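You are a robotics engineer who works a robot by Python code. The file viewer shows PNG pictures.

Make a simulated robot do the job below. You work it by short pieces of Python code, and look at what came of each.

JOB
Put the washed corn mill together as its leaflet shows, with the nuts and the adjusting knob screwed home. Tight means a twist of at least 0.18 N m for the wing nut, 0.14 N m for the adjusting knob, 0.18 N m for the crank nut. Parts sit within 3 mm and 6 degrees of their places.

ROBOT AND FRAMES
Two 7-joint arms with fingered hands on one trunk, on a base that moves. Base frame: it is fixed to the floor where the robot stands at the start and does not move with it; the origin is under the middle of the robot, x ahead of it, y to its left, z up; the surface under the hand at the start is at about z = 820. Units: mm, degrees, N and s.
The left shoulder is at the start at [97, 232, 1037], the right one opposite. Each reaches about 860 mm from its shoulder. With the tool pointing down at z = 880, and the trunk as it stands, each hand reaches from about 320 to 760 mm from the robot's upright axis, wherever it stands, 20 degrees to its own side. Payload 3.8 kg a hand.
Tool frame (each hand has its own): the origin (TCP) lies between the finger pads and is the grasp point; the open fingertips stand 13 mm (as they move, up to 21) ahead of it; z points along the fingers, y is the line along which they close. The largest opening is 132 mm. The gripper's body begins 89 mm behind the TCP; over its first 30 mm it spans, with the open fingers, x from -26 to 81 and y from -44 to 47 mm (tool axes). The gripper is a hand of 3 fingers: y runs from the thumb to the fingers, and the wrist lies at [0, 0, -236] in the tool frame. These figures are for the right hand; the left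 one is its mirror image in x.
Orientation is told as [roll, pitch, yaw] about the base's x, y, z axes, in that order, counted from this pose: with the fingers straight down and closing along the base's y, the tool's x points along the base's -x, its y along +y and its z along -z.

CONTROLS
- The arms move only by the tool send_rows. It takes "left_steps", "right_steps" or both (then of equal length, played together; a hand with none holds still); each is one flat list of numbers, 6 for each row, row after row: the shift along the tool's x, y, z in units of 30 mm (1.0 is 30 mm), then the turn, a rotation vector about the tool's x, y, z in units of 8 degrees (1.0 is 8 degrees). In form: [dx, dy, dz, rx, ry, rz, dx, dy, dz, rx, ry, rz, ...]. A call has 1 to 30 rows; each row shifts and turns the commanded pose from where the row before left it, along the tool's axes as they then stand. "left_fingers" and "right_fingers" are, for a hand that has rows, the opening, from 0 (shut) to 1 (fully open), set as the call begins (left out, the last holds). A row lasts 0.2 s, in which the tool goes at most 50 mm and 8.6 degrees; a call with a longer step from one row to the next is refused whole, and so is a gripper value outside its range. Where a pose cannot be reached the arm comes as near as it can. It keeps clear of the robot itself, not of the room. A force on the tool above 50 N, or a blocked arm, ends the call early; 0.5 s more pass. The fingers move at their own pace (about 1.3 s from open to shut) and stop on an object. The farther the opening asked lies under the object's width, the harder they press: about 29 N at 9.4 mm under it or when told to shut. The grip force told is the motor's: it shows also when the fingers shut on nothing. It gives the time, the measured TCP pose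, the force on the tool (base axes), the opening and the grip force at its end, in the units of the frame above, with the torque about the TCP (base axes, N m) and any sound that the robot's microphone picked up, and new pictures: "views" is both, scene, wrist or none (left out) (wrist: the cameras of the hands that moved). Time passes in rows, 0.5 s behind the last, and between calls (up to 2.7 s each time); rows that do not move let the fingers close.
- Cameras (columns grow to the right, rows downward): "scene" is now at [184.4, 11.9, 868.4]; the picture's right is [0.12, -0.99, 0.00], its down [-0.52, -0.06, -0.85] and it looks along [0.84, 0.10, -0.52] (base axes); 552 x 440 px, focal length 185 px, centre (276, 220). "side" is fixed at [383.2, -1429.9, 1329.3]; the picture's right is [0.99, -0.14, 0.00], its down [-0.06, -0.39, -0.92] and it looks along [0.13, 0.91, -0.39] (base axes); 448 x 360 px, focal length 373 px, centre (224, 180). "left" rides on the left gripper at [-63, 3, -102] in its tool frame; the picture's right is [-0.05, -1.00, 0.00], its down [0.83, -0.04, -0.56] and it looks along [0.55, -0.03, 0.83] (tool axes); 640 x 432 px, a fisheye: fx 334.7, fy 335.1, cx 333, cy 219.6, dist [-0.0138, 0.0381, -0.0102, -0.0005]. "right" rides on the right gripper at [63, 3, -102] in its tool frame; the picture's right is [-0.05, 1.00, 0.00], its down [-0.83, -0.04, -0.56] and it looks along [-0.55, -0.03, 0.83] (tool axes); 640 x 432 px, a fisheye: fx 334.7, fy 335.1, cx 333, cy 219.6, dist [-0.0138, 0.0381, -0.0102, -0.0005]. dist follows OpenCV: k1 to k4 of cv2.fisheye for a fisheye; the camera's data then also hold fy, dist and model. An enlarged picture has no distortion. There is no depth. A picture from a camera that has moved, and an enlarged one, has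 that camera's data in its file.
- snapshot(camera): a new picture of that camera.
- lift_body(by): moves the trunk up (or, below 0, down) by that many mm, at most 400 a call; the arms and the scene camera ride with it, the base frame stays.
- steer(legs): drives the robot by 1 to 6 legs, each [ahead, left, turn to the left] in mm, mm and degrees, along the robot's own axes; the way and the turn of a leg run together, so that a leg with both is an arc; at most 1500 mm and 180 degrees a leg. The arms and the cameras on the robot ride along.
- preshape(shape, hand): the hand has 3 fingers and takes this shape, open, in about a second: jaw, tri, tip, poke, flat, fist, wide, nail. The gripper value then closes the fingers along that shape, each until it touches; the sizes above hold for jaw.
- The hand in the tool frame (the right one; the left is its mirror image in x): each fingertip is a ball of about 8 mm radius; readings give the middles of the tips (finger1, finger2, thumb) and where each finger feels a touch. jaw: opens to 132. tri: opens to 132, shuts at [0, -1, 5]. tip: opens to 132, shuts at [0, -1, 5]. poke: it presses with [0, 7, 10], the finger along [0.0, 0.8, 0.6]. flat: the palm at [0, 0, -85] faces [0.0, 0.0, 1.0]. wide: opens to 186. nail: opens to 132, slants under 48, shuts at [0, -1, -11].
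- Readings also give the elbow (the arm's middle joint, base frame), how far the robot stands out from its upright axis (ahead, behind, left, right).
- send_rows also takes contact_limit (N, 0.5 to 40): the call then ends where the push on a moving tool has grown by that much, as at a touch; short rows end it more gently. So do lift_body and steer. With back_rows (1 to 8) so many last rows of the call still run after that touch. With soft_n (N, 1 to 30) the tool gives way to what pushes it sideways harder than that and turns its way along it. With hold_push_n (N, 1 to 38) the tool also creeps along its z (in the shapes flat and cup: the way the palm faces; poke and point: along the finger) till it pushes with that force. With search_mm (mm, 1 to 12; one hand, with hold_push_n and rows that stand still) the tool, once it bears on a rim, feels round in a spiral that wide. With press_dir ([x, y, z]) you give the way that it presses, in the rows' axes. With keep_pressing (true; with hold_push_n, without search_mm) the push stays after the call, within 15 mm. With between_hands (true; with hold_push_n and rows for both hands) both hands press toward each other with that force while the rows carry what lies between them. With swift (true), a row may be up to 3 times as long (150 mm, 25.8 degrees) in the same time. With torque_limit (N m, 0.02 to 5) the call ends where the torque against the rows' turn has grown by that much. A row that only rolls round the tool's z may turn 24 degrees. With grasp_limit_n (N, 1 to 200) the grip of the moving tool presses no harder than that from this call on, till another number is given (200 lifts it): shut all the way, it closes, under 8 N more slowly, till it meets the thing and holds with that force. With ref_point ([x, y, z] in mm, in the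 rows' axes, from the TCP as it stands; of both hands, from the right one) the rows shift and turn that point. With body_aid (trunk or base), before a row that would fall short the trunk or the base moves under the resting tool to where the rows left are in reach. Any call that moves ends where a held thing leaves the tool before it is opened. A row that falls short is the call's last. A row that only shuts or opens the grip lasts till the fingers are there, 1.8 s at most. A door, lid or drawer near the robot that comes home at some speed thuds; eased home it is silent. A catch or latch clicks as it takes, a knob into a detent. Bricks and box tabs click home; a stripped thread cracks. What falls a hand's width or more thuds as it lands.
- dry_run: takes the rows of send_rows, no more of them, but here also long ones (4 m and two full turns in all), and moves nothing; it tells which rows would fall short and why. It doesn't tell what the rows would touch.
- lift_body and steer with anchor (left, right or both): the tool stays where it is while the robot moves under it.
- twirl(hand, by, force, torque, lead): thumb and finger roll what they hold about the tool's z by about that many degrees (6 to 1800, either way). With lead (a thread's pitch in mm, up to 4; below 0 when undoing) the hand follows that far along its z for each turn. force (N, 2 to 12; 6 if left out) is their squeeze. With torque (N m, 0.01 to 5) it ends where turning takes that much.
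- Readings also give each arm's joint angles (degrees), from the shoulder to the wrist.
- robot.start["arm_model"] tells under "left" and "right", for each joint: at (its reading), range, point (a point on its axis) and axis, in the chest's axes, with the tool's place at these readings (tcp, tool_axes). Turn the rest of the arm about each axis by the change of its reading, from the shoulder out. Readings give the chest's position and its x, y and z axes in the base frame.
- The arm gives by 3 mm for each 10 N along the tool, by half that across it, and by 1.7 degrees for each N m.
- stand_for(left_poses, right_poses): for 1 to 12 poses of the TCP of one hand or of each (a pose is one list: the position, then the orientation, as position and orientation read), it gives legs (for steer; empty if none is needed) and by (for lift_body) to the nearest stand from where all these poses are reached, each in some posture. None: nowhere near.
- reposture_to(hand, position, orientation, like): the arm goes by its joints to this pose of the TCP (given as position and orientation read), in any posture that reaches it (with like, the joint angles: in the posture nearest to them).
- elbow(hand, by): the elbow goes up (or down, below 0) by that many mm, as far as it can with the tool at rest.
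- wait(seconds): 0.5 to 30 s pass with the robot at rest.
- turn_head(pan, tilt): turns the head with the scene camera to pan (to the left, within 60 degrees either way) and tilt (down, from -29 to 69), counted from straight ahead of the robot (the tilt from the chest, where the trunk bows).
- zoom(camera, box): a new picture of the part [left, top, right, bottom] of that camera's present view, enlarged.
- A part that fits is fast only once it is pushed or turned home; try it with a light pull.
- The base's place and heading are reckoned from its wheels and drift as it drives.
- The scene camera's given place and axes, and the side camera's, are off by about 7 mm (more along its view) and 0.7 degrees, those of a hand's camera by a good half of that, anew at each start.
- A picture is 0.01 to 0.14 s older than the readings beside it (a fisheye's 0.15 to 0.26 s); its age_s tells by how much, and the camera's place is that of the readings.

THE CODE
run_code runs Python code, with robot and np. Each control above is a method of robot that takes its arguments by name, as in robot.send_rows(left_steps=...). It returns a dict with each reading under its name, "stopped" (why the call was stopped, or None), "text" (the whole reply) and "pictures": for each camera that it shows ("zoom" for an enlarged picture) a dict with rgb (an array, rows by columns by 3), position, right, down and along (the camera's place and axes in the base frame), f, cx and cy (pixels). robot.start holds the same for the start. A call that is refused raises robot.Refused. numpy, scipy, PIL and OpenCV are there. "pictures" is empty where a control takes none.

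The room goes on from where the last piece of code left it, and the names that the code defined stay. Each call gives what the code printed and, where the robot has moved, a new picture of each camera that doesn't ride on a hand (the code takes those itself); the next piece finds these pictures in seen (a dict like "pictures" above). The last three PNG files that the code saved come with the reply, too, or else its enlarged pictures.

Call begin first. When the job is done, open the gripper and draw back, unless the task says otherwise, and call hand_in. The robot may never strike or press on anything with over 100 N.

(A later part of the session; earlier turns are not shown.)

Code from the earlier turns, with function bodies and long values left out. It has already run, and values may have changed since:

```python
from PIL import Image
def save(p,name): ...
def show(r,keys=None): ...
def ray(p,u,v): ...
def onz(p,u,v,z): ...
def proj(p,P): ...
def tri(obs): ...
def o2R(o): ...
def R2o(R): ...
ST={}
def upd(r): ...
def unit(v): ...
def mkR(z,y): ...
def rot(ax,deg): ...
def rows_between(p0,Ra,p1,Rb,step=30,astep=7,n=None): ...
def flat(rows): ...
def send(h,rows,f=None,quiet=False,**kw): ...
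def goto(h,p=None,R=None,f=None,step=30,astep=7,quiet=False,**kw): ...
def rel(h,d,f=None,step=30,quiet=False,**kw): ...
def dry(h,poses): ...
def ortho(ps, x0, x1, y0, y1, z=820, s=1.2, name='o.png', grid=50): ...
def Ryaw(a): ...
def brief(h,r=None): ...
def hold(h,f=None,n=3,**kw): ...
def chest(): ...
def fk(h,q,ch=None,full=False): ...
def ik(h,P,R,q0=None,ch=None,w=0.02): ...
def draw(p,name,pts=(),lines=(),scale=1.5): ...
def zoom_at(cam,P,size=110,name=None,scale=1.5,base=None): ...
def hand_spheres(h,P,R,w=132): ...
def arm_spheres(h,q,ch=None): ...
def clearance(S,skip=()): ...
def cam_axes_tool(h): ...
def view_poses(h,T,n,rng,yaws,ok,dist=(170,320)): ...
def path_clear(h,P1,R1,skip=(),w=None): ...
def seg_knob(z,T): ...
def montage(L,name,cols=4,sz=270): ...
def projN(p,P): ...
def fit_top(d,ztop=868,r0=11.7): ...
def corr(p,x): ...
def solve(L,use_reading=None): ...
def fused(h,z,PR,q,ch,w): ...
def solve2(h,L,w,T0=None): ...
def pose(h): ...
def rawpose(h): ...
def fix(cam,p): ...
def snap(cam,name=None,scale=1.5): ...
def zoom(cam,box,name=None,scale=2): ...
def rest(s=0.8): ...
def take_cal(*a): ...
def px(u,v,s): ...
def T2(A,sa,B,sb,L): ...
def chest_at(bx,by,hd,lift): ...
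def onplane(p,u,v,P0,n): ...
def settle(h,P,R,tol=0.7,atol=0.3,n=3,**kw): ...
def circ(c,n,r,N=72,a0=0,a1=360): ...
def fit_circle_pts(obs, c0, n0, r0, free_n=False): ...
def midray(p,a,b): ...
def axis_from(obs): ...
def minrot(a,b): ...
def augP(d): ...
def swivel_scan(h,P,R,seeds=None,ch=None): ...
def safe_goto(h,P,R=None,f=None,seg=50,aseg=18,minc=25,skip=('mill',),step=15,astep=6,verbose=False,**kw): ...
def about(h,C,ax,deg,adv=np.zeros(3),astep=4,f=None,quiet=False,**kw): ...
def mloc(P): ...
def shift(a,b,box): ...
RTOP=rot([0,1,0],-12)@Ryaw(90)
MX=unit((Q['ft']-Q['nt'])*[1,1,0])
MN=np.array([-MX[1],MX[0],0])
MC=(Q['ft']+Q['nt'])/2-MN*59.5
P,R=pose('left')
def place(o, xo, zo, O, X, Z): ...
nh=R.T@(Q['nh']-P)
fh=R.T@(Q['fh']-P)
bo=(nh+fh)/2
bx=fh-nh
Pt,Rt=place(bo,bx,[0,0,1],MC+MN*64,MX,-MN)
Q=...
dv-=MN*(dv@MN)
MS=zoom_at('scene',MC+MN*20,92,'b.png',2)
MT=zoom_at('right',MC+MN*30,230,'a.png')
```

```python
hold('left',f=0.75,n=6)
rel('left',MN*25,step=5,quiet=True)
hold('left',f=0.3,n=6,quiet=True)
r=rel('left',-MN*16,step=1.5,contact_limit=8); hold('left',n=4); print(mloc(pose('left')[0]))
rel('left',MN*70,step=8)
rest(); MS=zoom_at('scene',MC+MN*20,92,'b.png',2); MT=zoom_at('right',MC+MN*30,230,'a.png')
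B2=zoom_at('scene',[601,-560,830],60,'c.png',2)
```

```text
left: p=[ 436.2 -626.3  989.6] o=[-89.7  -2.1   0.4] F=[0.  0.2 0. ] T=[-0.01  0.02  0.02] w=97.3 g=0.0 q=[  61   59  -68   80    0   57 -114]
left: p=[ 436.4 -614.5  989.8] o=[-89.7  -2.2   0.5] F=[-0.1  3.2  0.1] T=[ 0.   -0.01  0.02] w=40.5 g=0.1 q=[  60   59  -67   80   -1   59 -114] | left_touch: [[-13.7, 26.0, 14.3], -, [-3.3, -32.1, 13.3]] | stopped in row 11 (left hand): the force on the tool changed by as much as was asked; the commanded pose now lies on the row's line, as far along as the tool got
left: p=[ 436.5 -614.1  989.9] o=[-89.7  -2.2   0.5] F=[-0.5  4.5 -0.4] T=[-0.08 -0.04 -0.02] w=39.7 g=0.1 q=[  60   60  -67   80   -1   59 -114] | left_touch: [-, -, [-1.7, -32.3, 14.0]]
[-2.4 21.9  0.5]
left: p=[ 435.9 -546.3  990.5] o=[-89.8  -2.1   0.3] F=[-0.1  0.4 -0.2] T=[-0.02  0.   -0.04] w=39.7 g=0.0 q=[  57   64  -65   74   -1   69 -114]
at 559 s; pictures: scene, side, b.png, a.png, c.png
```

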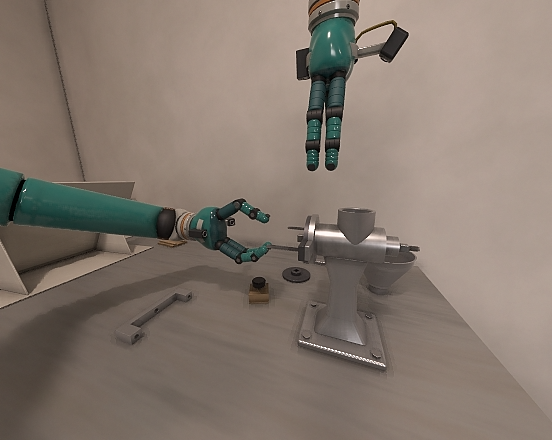

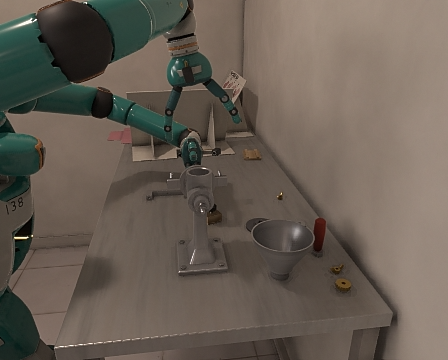

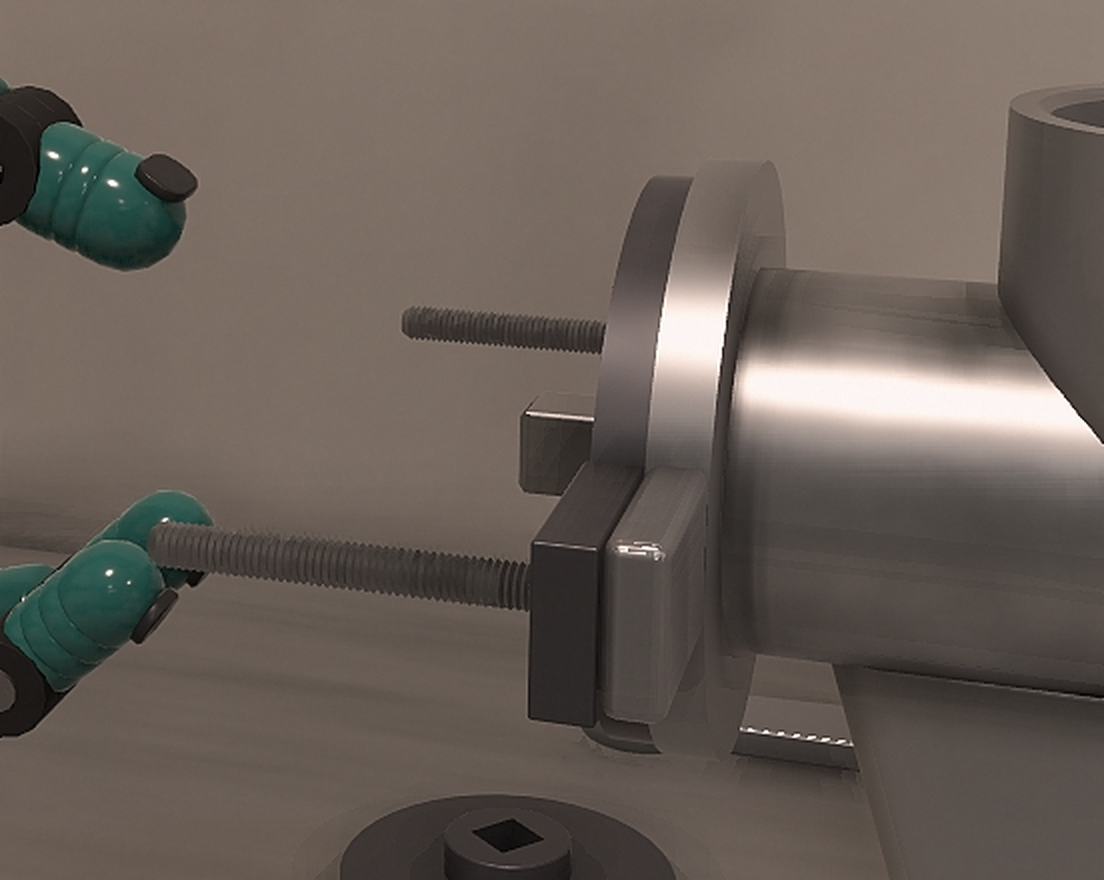

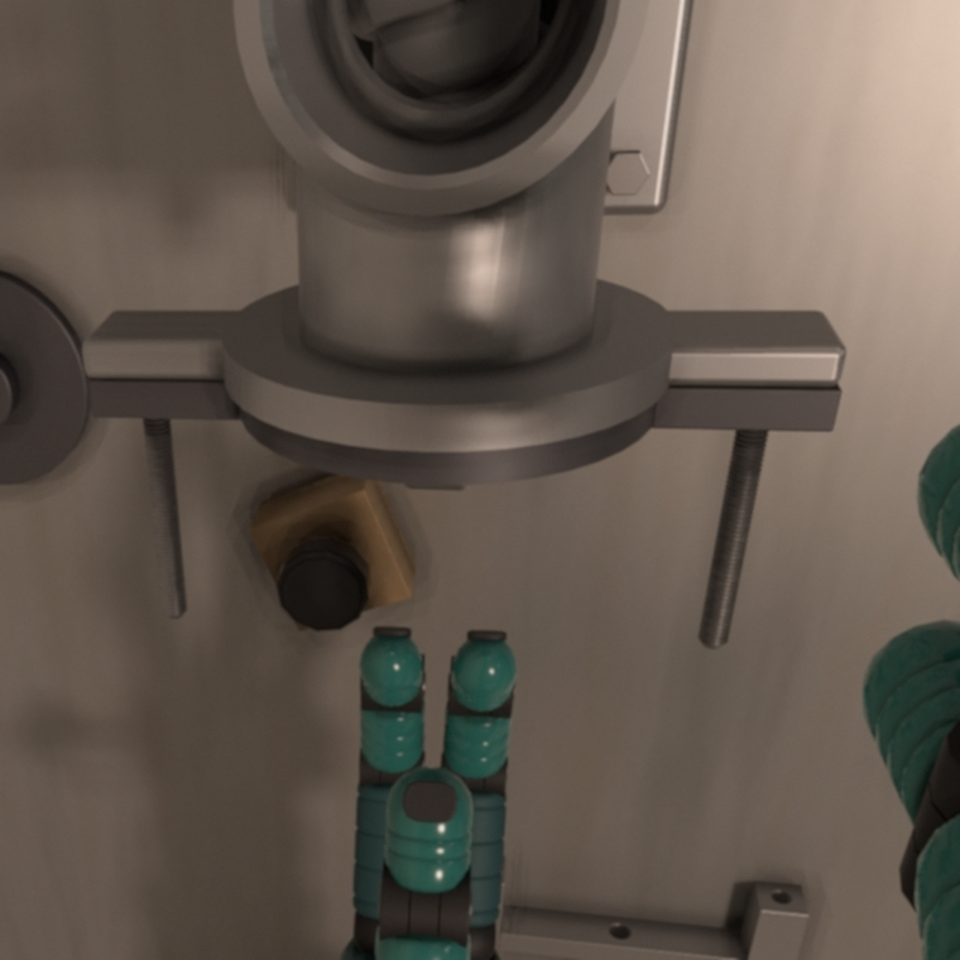

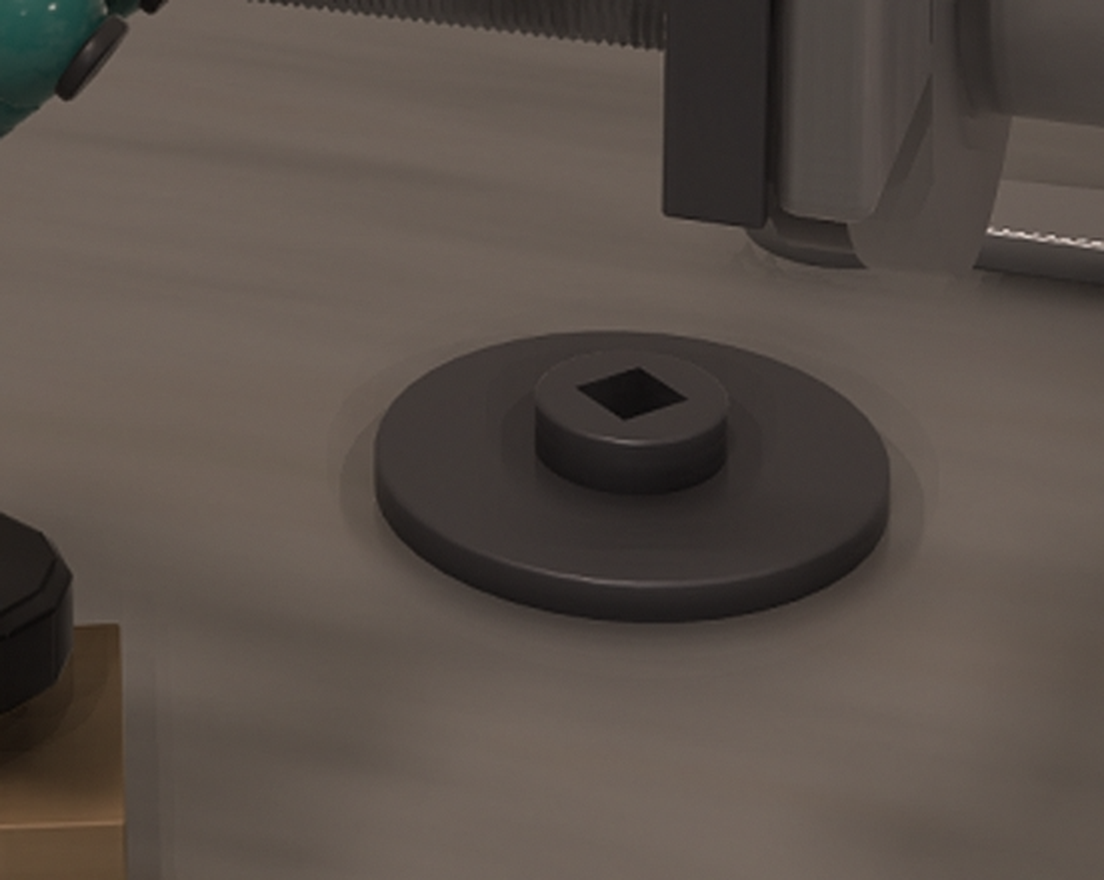

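```python
sq=[onz(B2,*px(*uv,2),836) for uv in [(576,387),(639,367),(687,399),(623,421)]]; print(np.array(sq)); C2=np.mean(sq,0)
print([np.degrees(np.arctan2(*(sq[(i+1)%4]-sq[i])[[1,0]])).round(1) for i in range(4)],[np.linalg.norm(sq[(i+1)%4]-sq[i]).round(1) for i in range(4)])
b=onz(B2,*px(640,622,2),820); nrm=unit((b-B2['position'])*[1,1,0]); print(b,onplane(B2,*px(640,582,2),b,nrm))
b2=onz(B2,*px(632,494,2),827); print(b2,onplane(B2,*px(632,441,2),b2,nrm))
ok=safe_goto('right',[360,-930,1220],rot([0,1,0],-15)@Ryaw(40),f=0.5,step=25)
ok=safe_goto('left',[420,-440,1020],rot([1,0,0],-45)@Ryaw(0),step=20)
r=upd(robot.steer(legs=[[50,0,0]])); print(r['robot x, y, heading'],r['stopped'])
r=upd(robot.preshape(shape='nail',hand='left')); brief('left'); print(ST['left_fingertips'])
```

```text
[[ 606.65 -561.13  836.  ]
 [ 616.34 -568.75  836.  ]
 [ 608.62 -578.27  836.  ]
 [ 598.54 -570.7   836.  ]]
[np.float64(-38.1), np.float64(-129.0), np.float64(143.1), np.float64(49.7)] [np.float64(12.3), np.float64(12.3), np.float64(12.6), np.float64(12.5)]
[ 570.63 -580.61  820.  ] [ 570.61 -580.5   826.38]
[ 593.48 -573.54  827.  ] [ 593.44 -573.4   835.75]
right: p=[ 359.9 -928.7 1217.9] o=[ -9.7 -11.3  41. ] F=[-0.1  0.2  0.1] T=[ 0.   -0.01  0.  ] w=66.4 g=0.1 q=[ 115   76  -65  109  109 -102  -68]
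   elbow [164.0, -1172.1, 1339.2] (394.9, 'mill')
left: p=[ 419.8 -439.3 1018.4] o=[-45.3  -0.2   0. ] F=[ 0.1 -0.8  0.7] T=[-0.03 -0.01  0.03] w=39.7 g=0.0 q=[ 82  84 -78  86 -35  69 -84]
   elbow [133.6, -205.2, 1233.3] (244.2, 'leaf2')
[-34.9, -716.8, 0.4] stopped in leg 1: the robot was blocked (the scanner: something stands in the base's way); the commanded pose is now the measured one
left: p=[ 445.4 -438.8 1019.5] o=[-45.3  -0.3   0. ] F=[-1.   0.   0.4] T=[0.05 0.   0.  ] w=130.9 g=0.0 q=[ 82  84 -78  86 -35  69 -84] | stops so far: 1
[[-12.3, 71.6, 5.8], [12.2, 73.4, 5.2], [-0.3, -73.2, 5.2]]
at 572 s; pictures: scene, side
```

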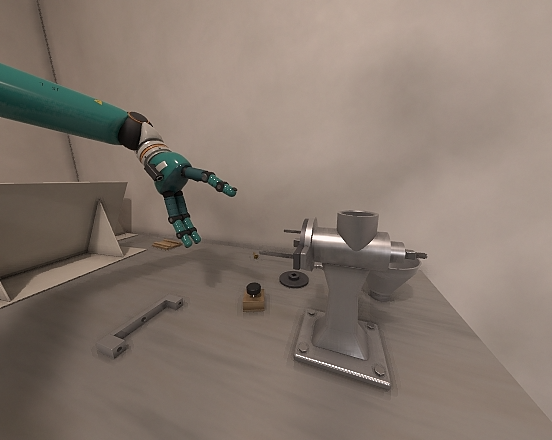

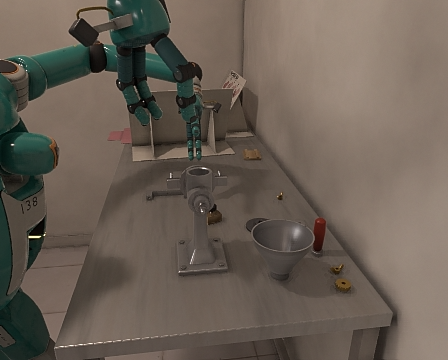

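```python
upd(robot.turn_head(pan=-45,tilt=68)); sc=snap('scene','a.png',2)
zoom('side',[0,200,200,360],'b.png',2);
```

```text
at 574 s; pictures: scene, side, a.png, b.png
```

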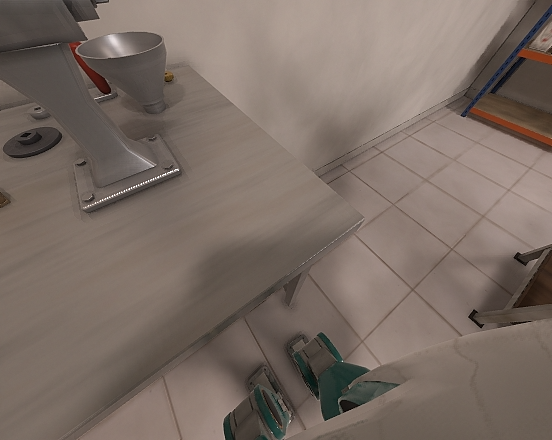

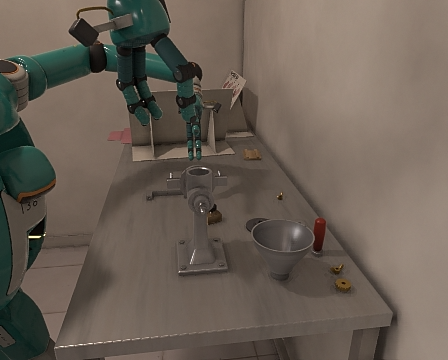

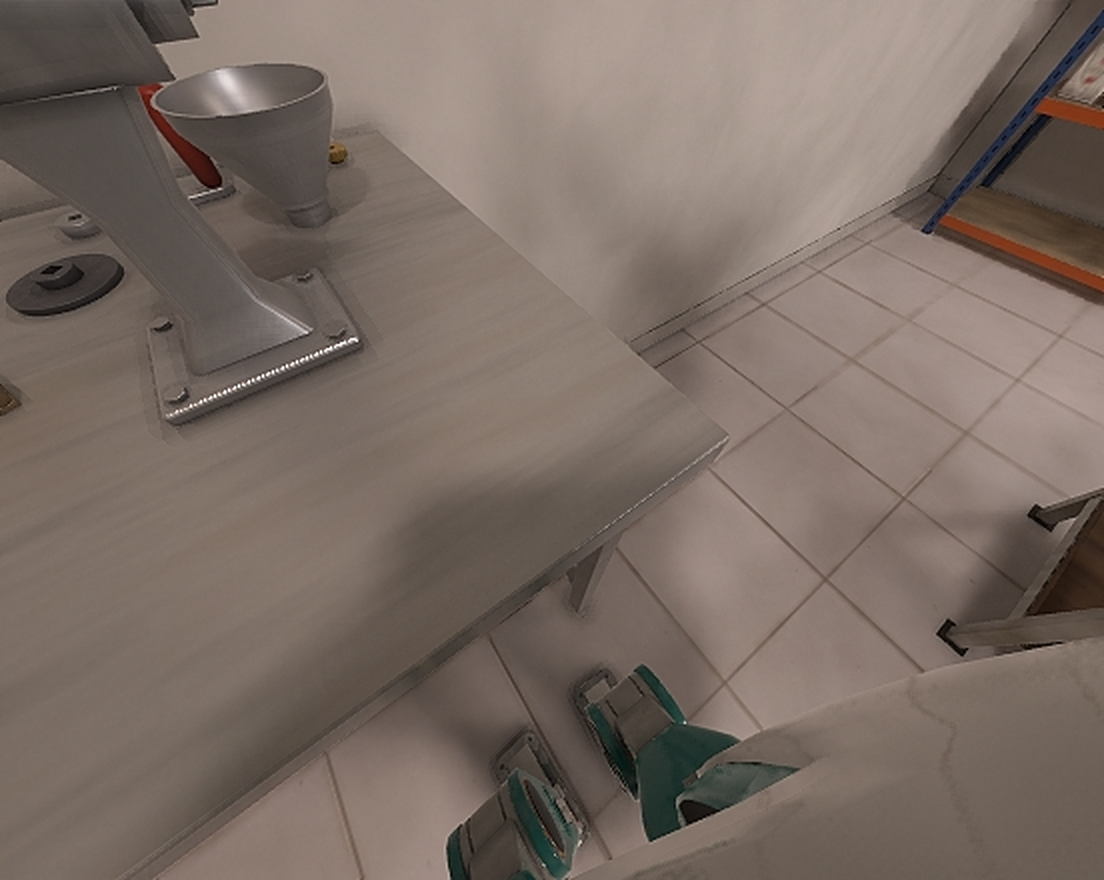

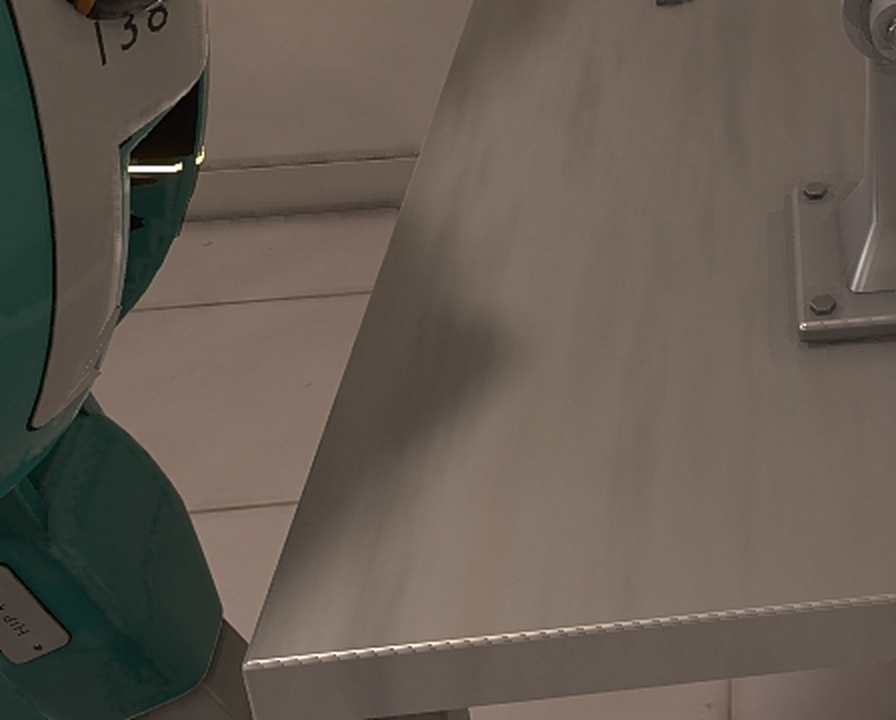

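```python
print('leg',onz(sc,*px(580,612,2),0),'foot',onz(sc,*px(605,670,2),20),'corner',onz(sc,*px(728,437,2),820))
r=upd(robot.steer(legs=[[0,75,0],[15,0,0]])); print(r['robot x, y, heading'],r['stopped'])
r=upd(robot.lift_body(by=-40)); print(r['stopped'],r['chest position'],r['trunk travel left (down, up)'])
upd(robot.turn_head(pan=10,tilt=15)); brief('left'); brief('right')
R2=Ryaw(-39); dry('left',[([540,-480,1000],R2),([607,-570,900],R2),([607,-570,840],R2)]);
```

```text
leg [ 204.3  -883.59    0.  ] foot [  72.47 -855.35   20.  ] corner [ 173.74 -920.79  820.  ]
[-16.8, -639.6, 0.2] None
None [1.3, -637.3, 1138.2] [-435.0, 47.0]
left: p=[ 461.4 -362.5  979.3] o=[-45.2  -0.4  -0.1] F=[0.2 0.1 0.5] T=[-0.03  0.02  0.01] w=130.8 g=0.1 q=[ 61  85 -37  93 -48  76 -71] | stops so far: 1
right: p=[ 401.1 -852.6 1179.2] o=[ -9.9 -11.5  41. ] F=[-0.2  0.2  0.5] T=[-0.04 -0.04 -0.01] w=66.4 g=0.1 q=[ 110   74  -41  113  107 -115  -60] | stops so far: 1
every row is in reach
left fingertips at the last pose, as now bent (base frame): [[662.0, -520.0, 834.0], [643.0, -505.0, 834.0], [559.0, -628.0, 836.0]]
at 579 s; pictures: scene, side
```

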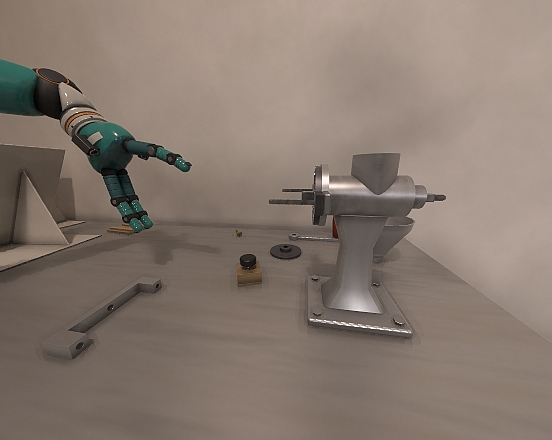

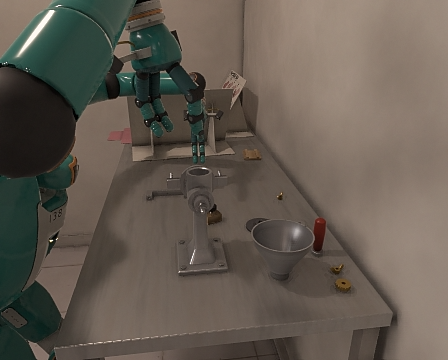

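```python
ok=safe_goto('left',[540,-470,1000],R2,f=40/132,step=20)
ok=safe_goto('left',[612,-572,900],R2,step=15)
rest(); print(ST['left_fingertips'])
lp=snap('left','l.png'); z=zoom_at('left',[607,-570,836],200,base=lp); ortho(z,560,655,-620,-520,z=835.7,s=9,grid=5)
zoom_at('scene',[607,-570,860],80,'a.png',2);
```

```text
left: p=[ 539.6 -469.4 1000.5] o=[ -0.2   0.2 -38.9] F=[ 0.2  0.9 -0.9] T=[ 0.04 -0.02 -0.02] w=40.5 g=0.1 q=[100  53 -58  82 -89 103 -78] | stops so far: 1
   elbow [337.2, -260.4, 1166.8] (192.3, 'mill')
left: p=[ 612.2 -573.5  898.3] o=[ -0.1  -0.2 -39.4] F=[-0.3 -0.6 -0.4] T=[-0.02 -0.01 -0.01] w=40.5 g=0.1 q=[102  26 -66  47 -98  92 -88] | stops so far: 1
   elbow [367.7, -400.6, 1125.8] (65.6, 'mill')
[[-11.9, 28.5, -11.8], [12.0, 27.6, -11.2], [-0.2, -29.3, -11.8]]
at 588 s; pictures: scene, side, l.png, o.png, a.png
```

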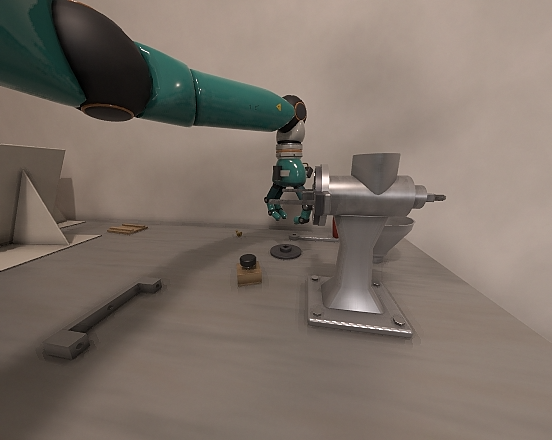

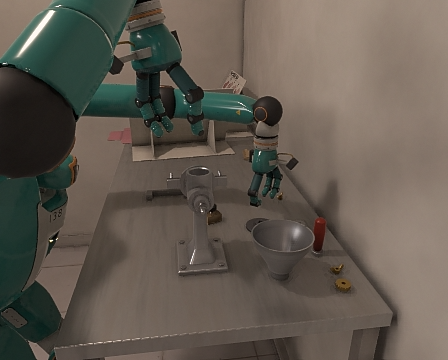

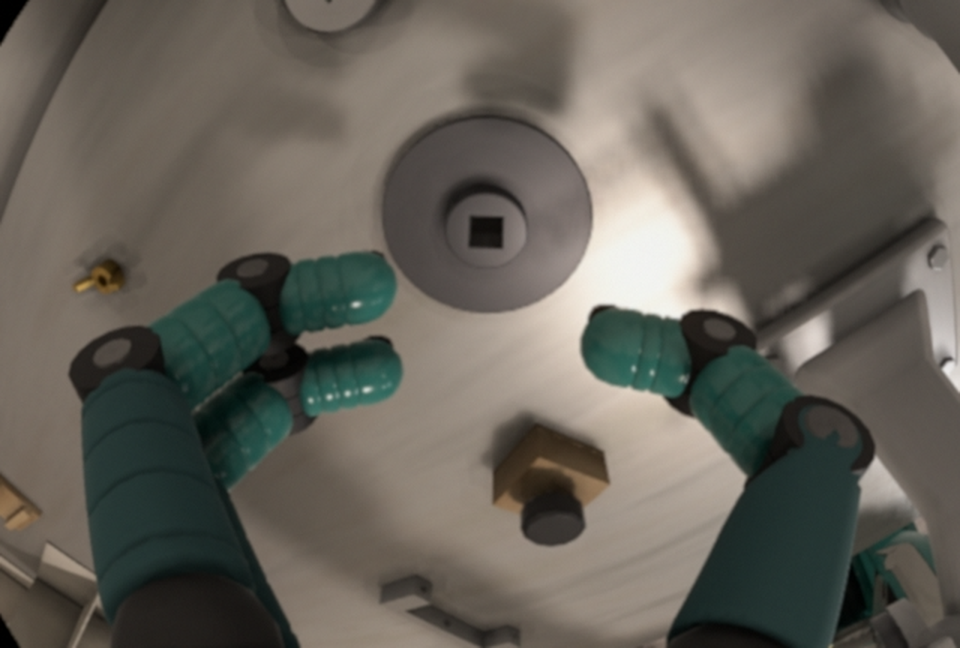

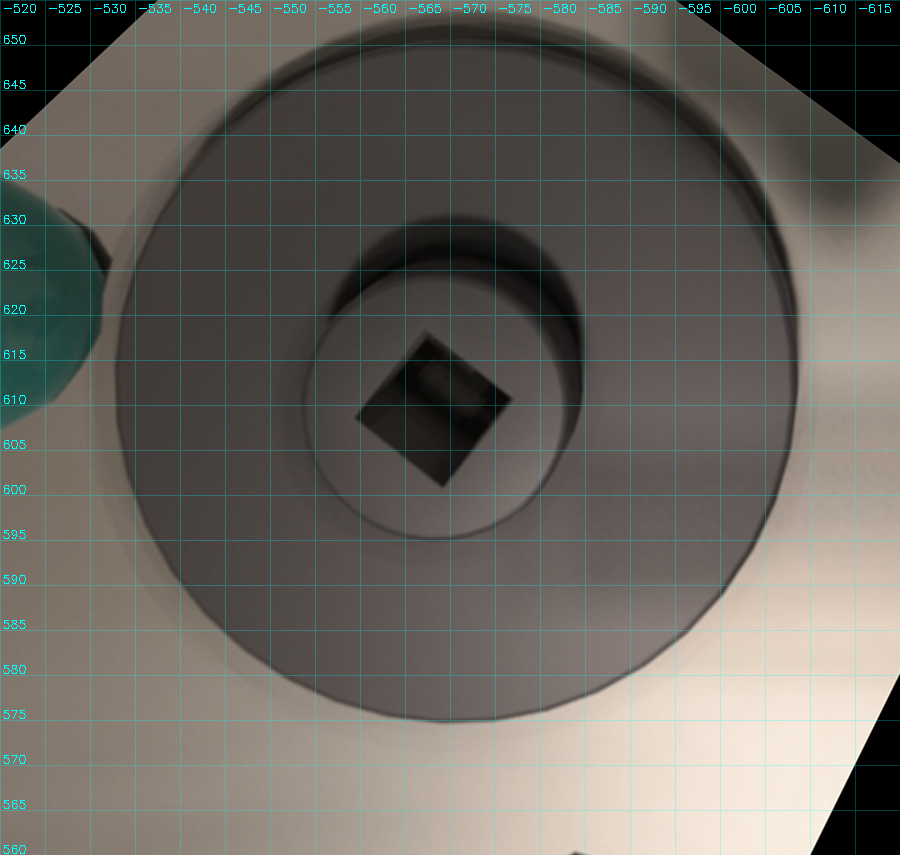

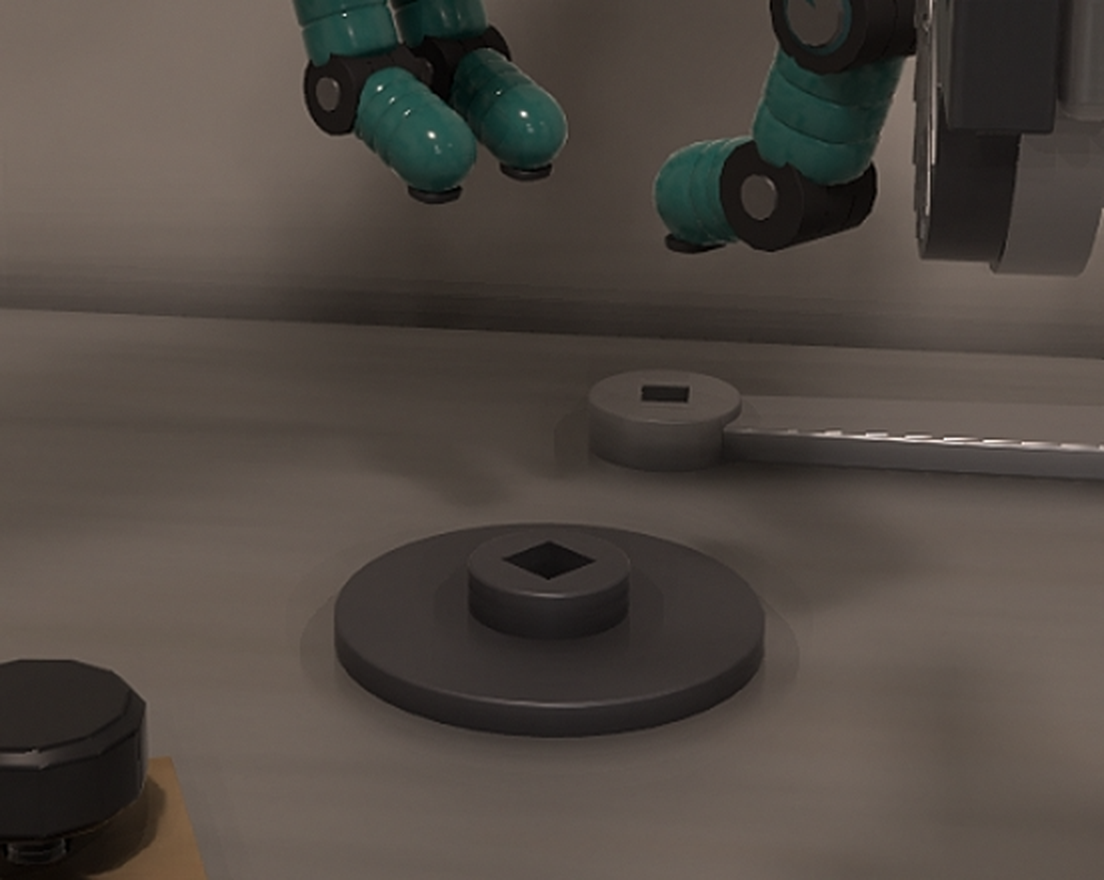

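```python
R2=Ryaw(-38.1); C2=np.array([609.6,-568.1,835.7])
goto('left',C2+[0,0,12],R2,step=8); settle('left',C2+[0,0,8],R2)
r=rel('left',[0,0,-22],step=2,contact_limit=3)
hold('left',n=4,hold_push_n=3)
hold('left',f=0,n=8,hold_push_n=3,grasp_limit_n=12); print(pose('left')[0],ST['left_fingertips'])
rel('left',[0,0,8],step=2); hold('left',n=6); print(ST['left_fingertips'])
rest(); zoom_at('scene',[607,-570,840],60,'a.png',2); zoom('left',[170,120,490,400],'b.png',1.5);
```

```text
left: p=[ 608.3 -567.6  847.4] o=[  0.3   0.2 -37.9] F=[-0.7  0.6  0.2] T=[ 0.04  0.02 -0.01] w=40.5 g=0.0 q=[  98   26  -68   47 -100   88  -87] | stops so far: 1
err [ 0.08 -0.02 -0.35] [-0.12 -0.16 -0.18]
left: p=[ 608.4 -568.4  823. ] o=[  0.2  -0.2 -38.3] F=[-0.3  0.9  2.3] T=[ 0.05 -0.01  0.01] w=39.7 g=0.0 q=[  96   25  -68   46 -100   85  -88] | left_touch: [[-10.1, 24.4, -2.0], [12.7, 23.1, -1.9], -] | stops so far: 1 | stopped in row 11 (left hand): the force on the tool changed by as much as was asked; the commanded pose now lies on the row's line, as far along as the tool got
left: p=[ 608.5 -568.3  822.7] o=[  0.2  -0.2 -38.3] F=[-0.2  0.3  3.1] T=[ 0.06 -0.02  0.01] w=40.0 g=0.1 q=[  96   25  -68   46 -100   85  -88] | left_touch: [[-10.7, 22.5, -3.1], [12.6, 24.4, -2.7], -] | stops so far: 1
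left: p=[ 609.5 -567.6  823. ] o=[  0.2  -0.2 -38.2] F=[1.1 1.  3. ] T=[ 0.03 -0.08  0.05] w=23.1 g=11.8 q=[  96   25  -68   46 -100   85  -88] | left_touch: [[-8.4, 14.0, -4.4], [7.8, 13.3, -5.2], [0.6, -14.9, -12.2]] | stops so far: 1
[ 609.71 -567.95  822.97] [[-11.3, 18.1, -11.0], [11.7, 18.5, -10.9], [0.1, -20.4, -12.6]]
left: p=[ 609.3 -568.2  828. ] o=[  0.1  -0.2 -38.3] F=[-0.3 -0.2 -2.7] T=[0.   0.03 0.01] w=22.0 g=12.1 q=[  96   25  -68   46 -100   86  -88] | left_touch: [[-7.3, 12.9, -5.5], [7.5, 12.5, -6.9], [-0.2, -15.0, -11.9]] | stops so far: 1
left: p=[ 609.4 -568.3  828.4] o=[  0.1  -0.2 -38.3] F=[ 0.   0.5 -3.1] T=[ 0.02  0.01 -0.02] w=21.7 g=12.4 q=[  96   25  -68   46 -100   86  -88] | left_touch: [[-7.2, 13.5, -6.1], [7.6, 13.4, -6.2], [0.1, -15.0, -12.2]] | stops so far: 1
[[-11.3, 18.1, -11.0], [11.7, 18.5, -10.9], [0.0, -22.0, -12.9]]
at 600 s; pictures: scene, side, a.png, b.png
```

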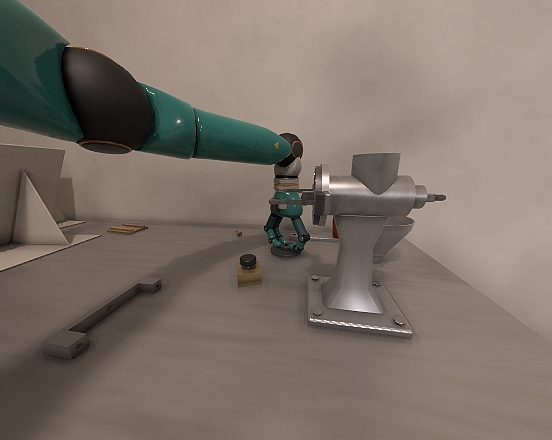

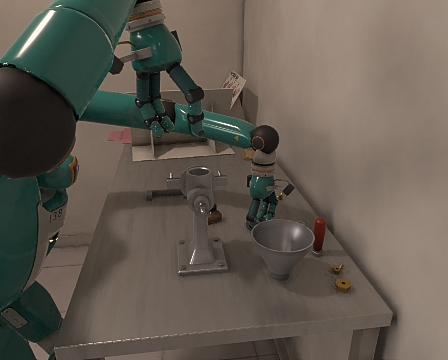

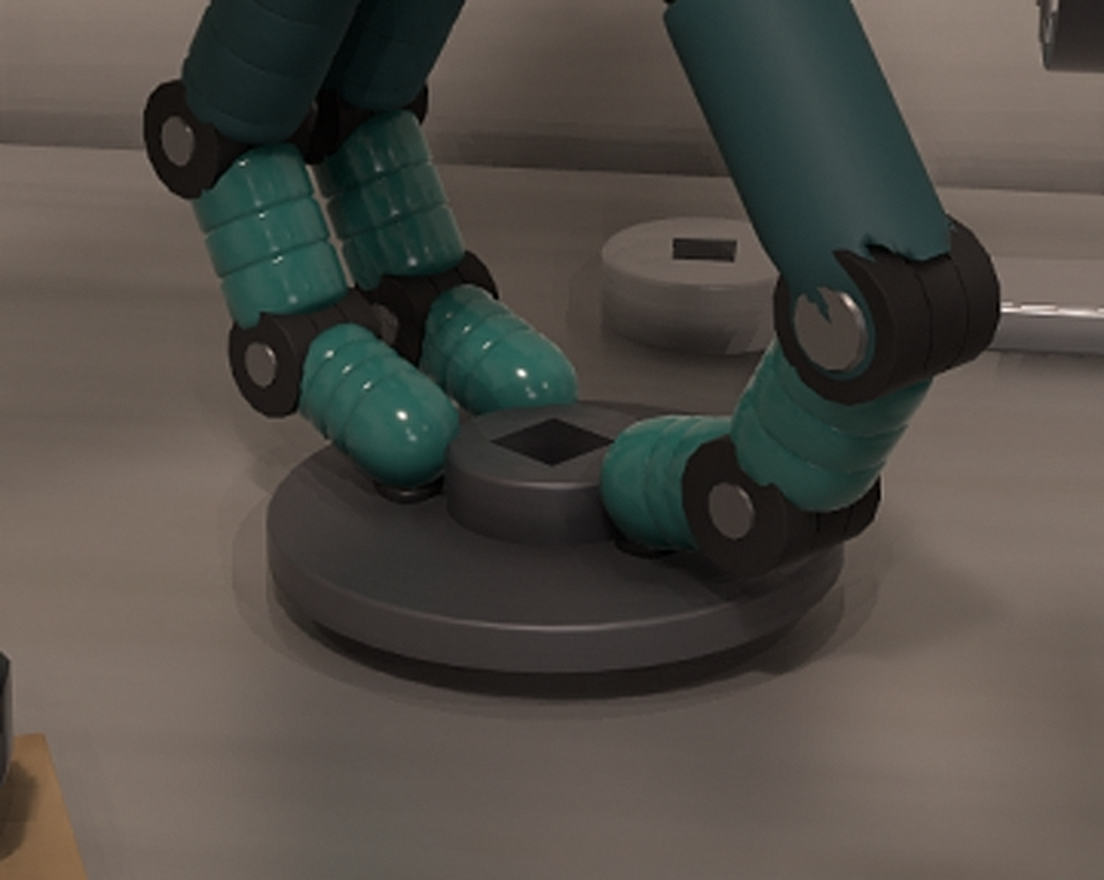

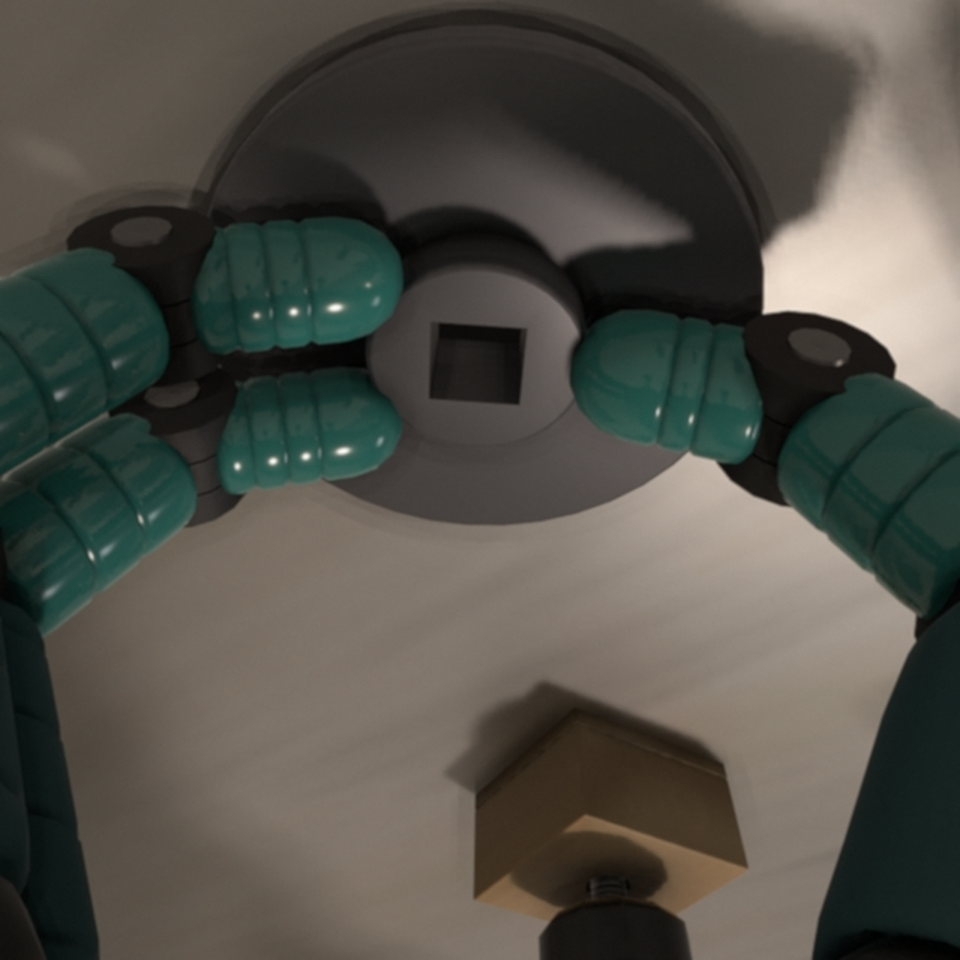

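```python
hold('left',f=0,n=4,grasp_limit_n=16,quiet=True); a1=zoom('left',[250,170,410,290])
rel('left',[0,0,12],step=4,quiet=True)
ok=safe_goto('left',[570,-440,845],R2,step=10)
ok=safe_goto('left',[530,-420,850],Ryaw(0),step=10,astep=4)
ok=safe_goto('left',[520,-430,905],rot([1,0,0],-70)@Ryaw(0),step=10,astep=4)
rest(); a2=zoom('left',[250,170,410,290],'b.png',1.5); Image.fromarray(np.asarray(a1['rgb']).astype('uint8')).resize((960,960)).save('a.png'); print(ST['left_fingertips'])
```

```text
left: p=[ 568.  -440.2  844.4] o=[ -0.2   0.1 -38. ] F=[ 0.   0.1 -2.4] T=[0. 0. 0.] w=20.7 g=15.9 q=[ 88  50 -66  75 -97  87 -85] | left_touch: [[-5.3, 11.4, -4.2], [6.4, 12.0, -5.5], [0.6, -16.5, -11.6]] | stops so far: 1
   elbow [329.9, -257.0, 1095.6] (142.7, 'mill')
left: p=[ 530.5 -420.5  848.4] o=[ 0.2 -0.2  0. ] F=[ 0.  -0.2 -2.8] T=[0.05 0.   0.  ] w=20.8 g=16.0 q=[ 85  56 -63  87 -98  88 -42] | left_touch: [[-6.7, 12.5, -4.3], [6.9, 11.5, -5.0], [-0.2, -16.0, -10.9]] | stops so far: 1
   elbow [310.2, -222.9, 1099.1] (164.5, 'mill')
left: p=[ 520.  -428.8  904.8] o=[-70.2   0.1   0.2] F=[ 0.3  0.  -3.1] T=[ 0.03 -0.02  0.  ] w=20.6 g=16.4 q=[ 54  59 -30  71 -45  77 -87] | left_touch: [[-7.4, 12.7, -4.6], [7.4, 13.0, -4.7], [0.6, -15.5, -11.3]] | stops so far: 1
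   elbow [224.1, -165.2, 1005.0] (128.8, 'table')
[[-11.7, 16.8, -11.3], [12.6, 18.8, -10.3], [0.8, -21.3, -11.4]]
at 616 s; pictures: scene, side, b.png, a.png
```

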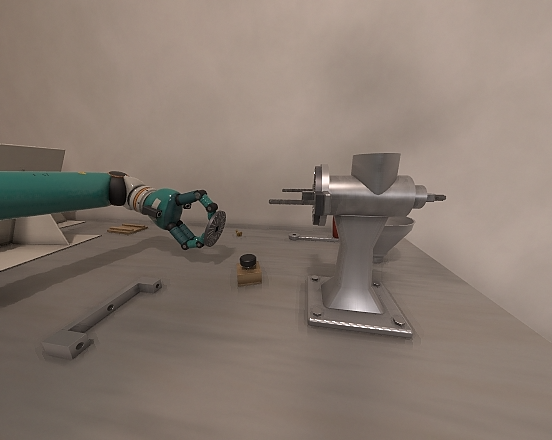

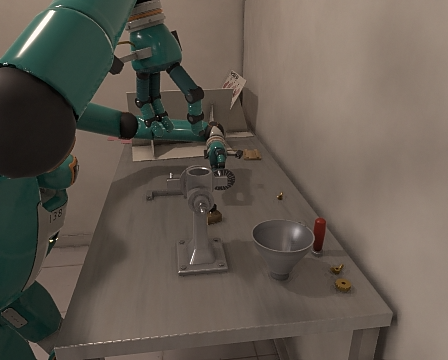

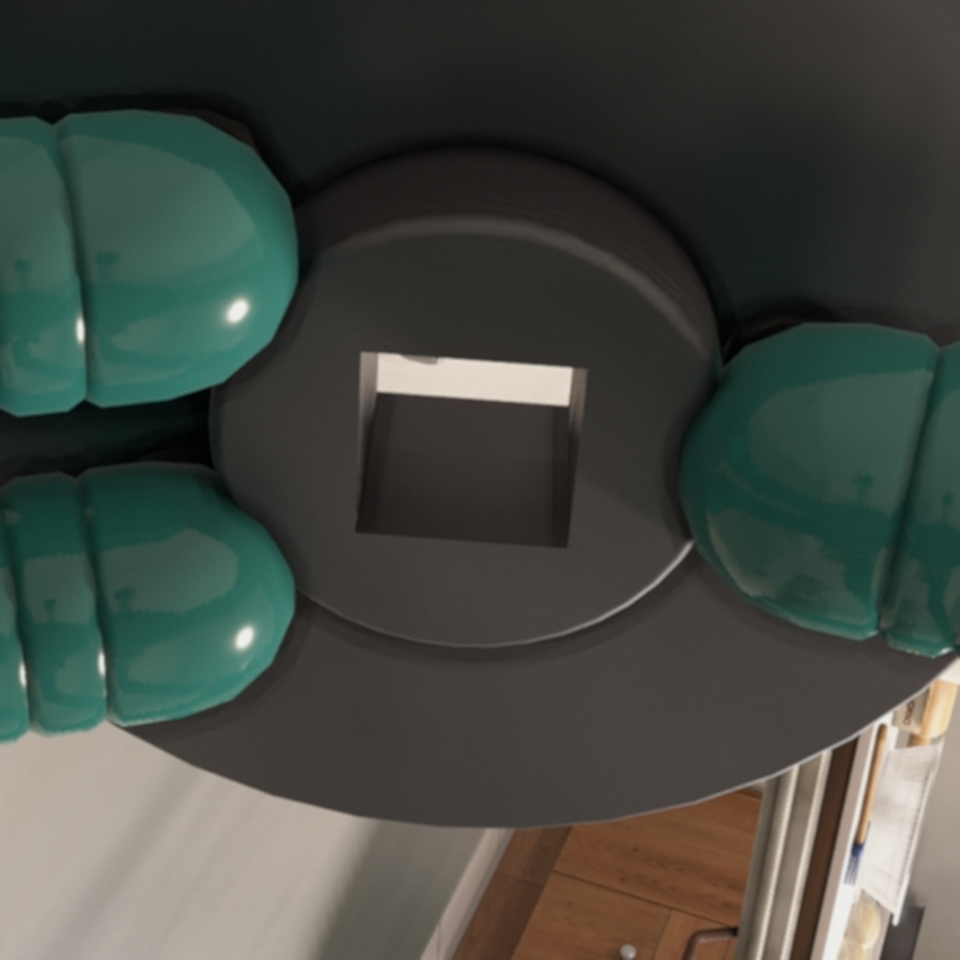

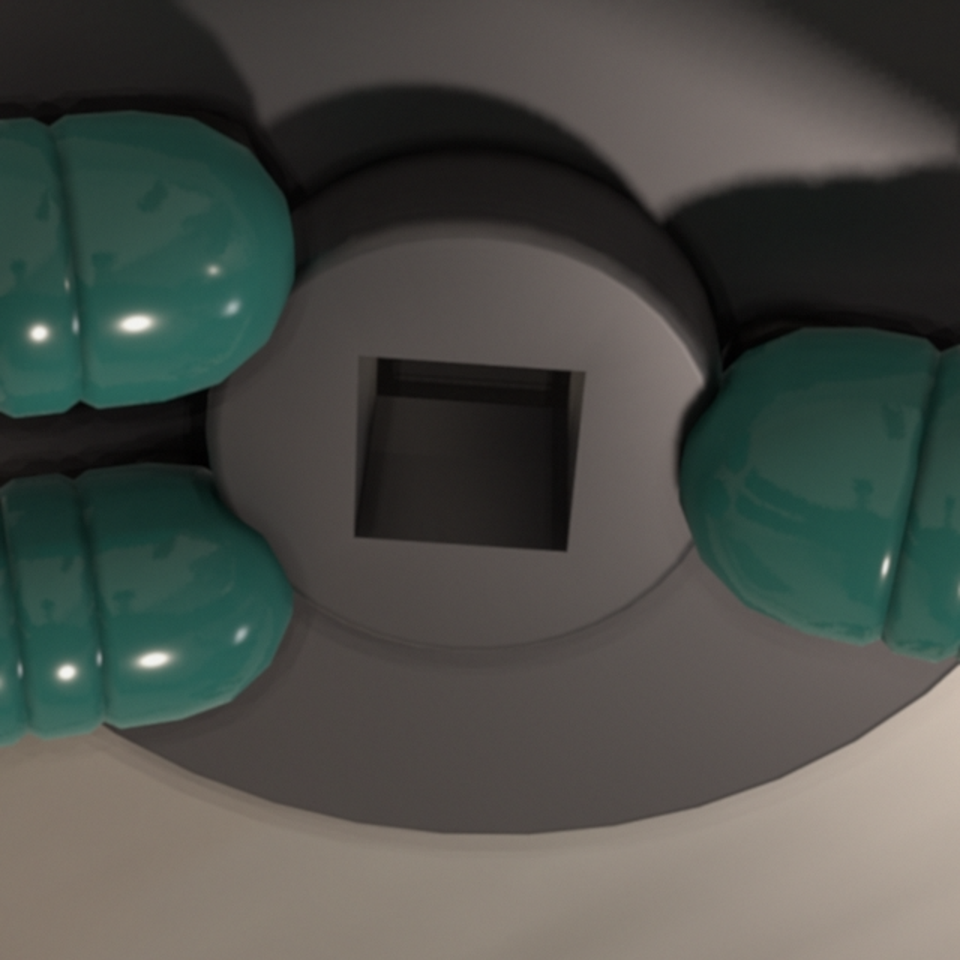

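```python
RV=mkR(-MN,[0,0,-1])
ok=safe_goto('left',[450,-500,985],RV,step=10,astep=4)
goto('left',[438,-555,990],RV,step=8)
ok=safe_goto('right',[450,-640,1120],RTOP,f=1,step=20)
upd(robot.turn_head(pan=10,tilt=10)); rest()
MT=zoom_at('right',MC+MN*50,230,'a.png'); MS=zoom_at('scene',MC+MN*45,100,'b.png',2); LZ=zoom('left',[250,170,410,290],'c.png',1.5)
```

```text
left: p=[ 449.2 -501.5  985.7] o=[-89.9  -0.1   0.8] F=[ 1.   0.3 -3.1] T=[0.02 0.   0.  ] w=20.6 g=15.9 q=[ 39  57 -19  96 -34  62 -83] | left_touch: [[-7.1, 12.6, -5.3], [6.9, 12.6, -5.2], [-0.1, -15.9, -10.6]] | stops so far: 1
   elbow [169.3, -154.0, 966.6] (90.6, 'table')
left: p=[ 440.1 -554.5  987.9] o=[-90.    0.3   0.8] F=[-0.1  0.6 -2.5] T=[0.   0.02 0.01] w=20.6 g=16.6 q=[ 42  54 -23 102 -38  54 -79] | left_touch: [[-7.1, 11.9, -5.1], [8.0, 12.8, -4.8], [0.8, -15.9, -10.9]] | stops so far: 1
right: p=[ 448.  -640.4 1118.4] o=[-11.9   0.1  89.8] F=[-0.6  0.4 -0.1] T=[ 0.02 -0.01 -0.01] w=131.8 g=0.0 q=[ 125   43  -67   94  100 -101  -98] | stops so far: 1
   elbow [340.9, -923.9, 1275.7] (211.0, 'mill')
at 630 s; pictures: scene, side, a.png, b.png, c.png
```

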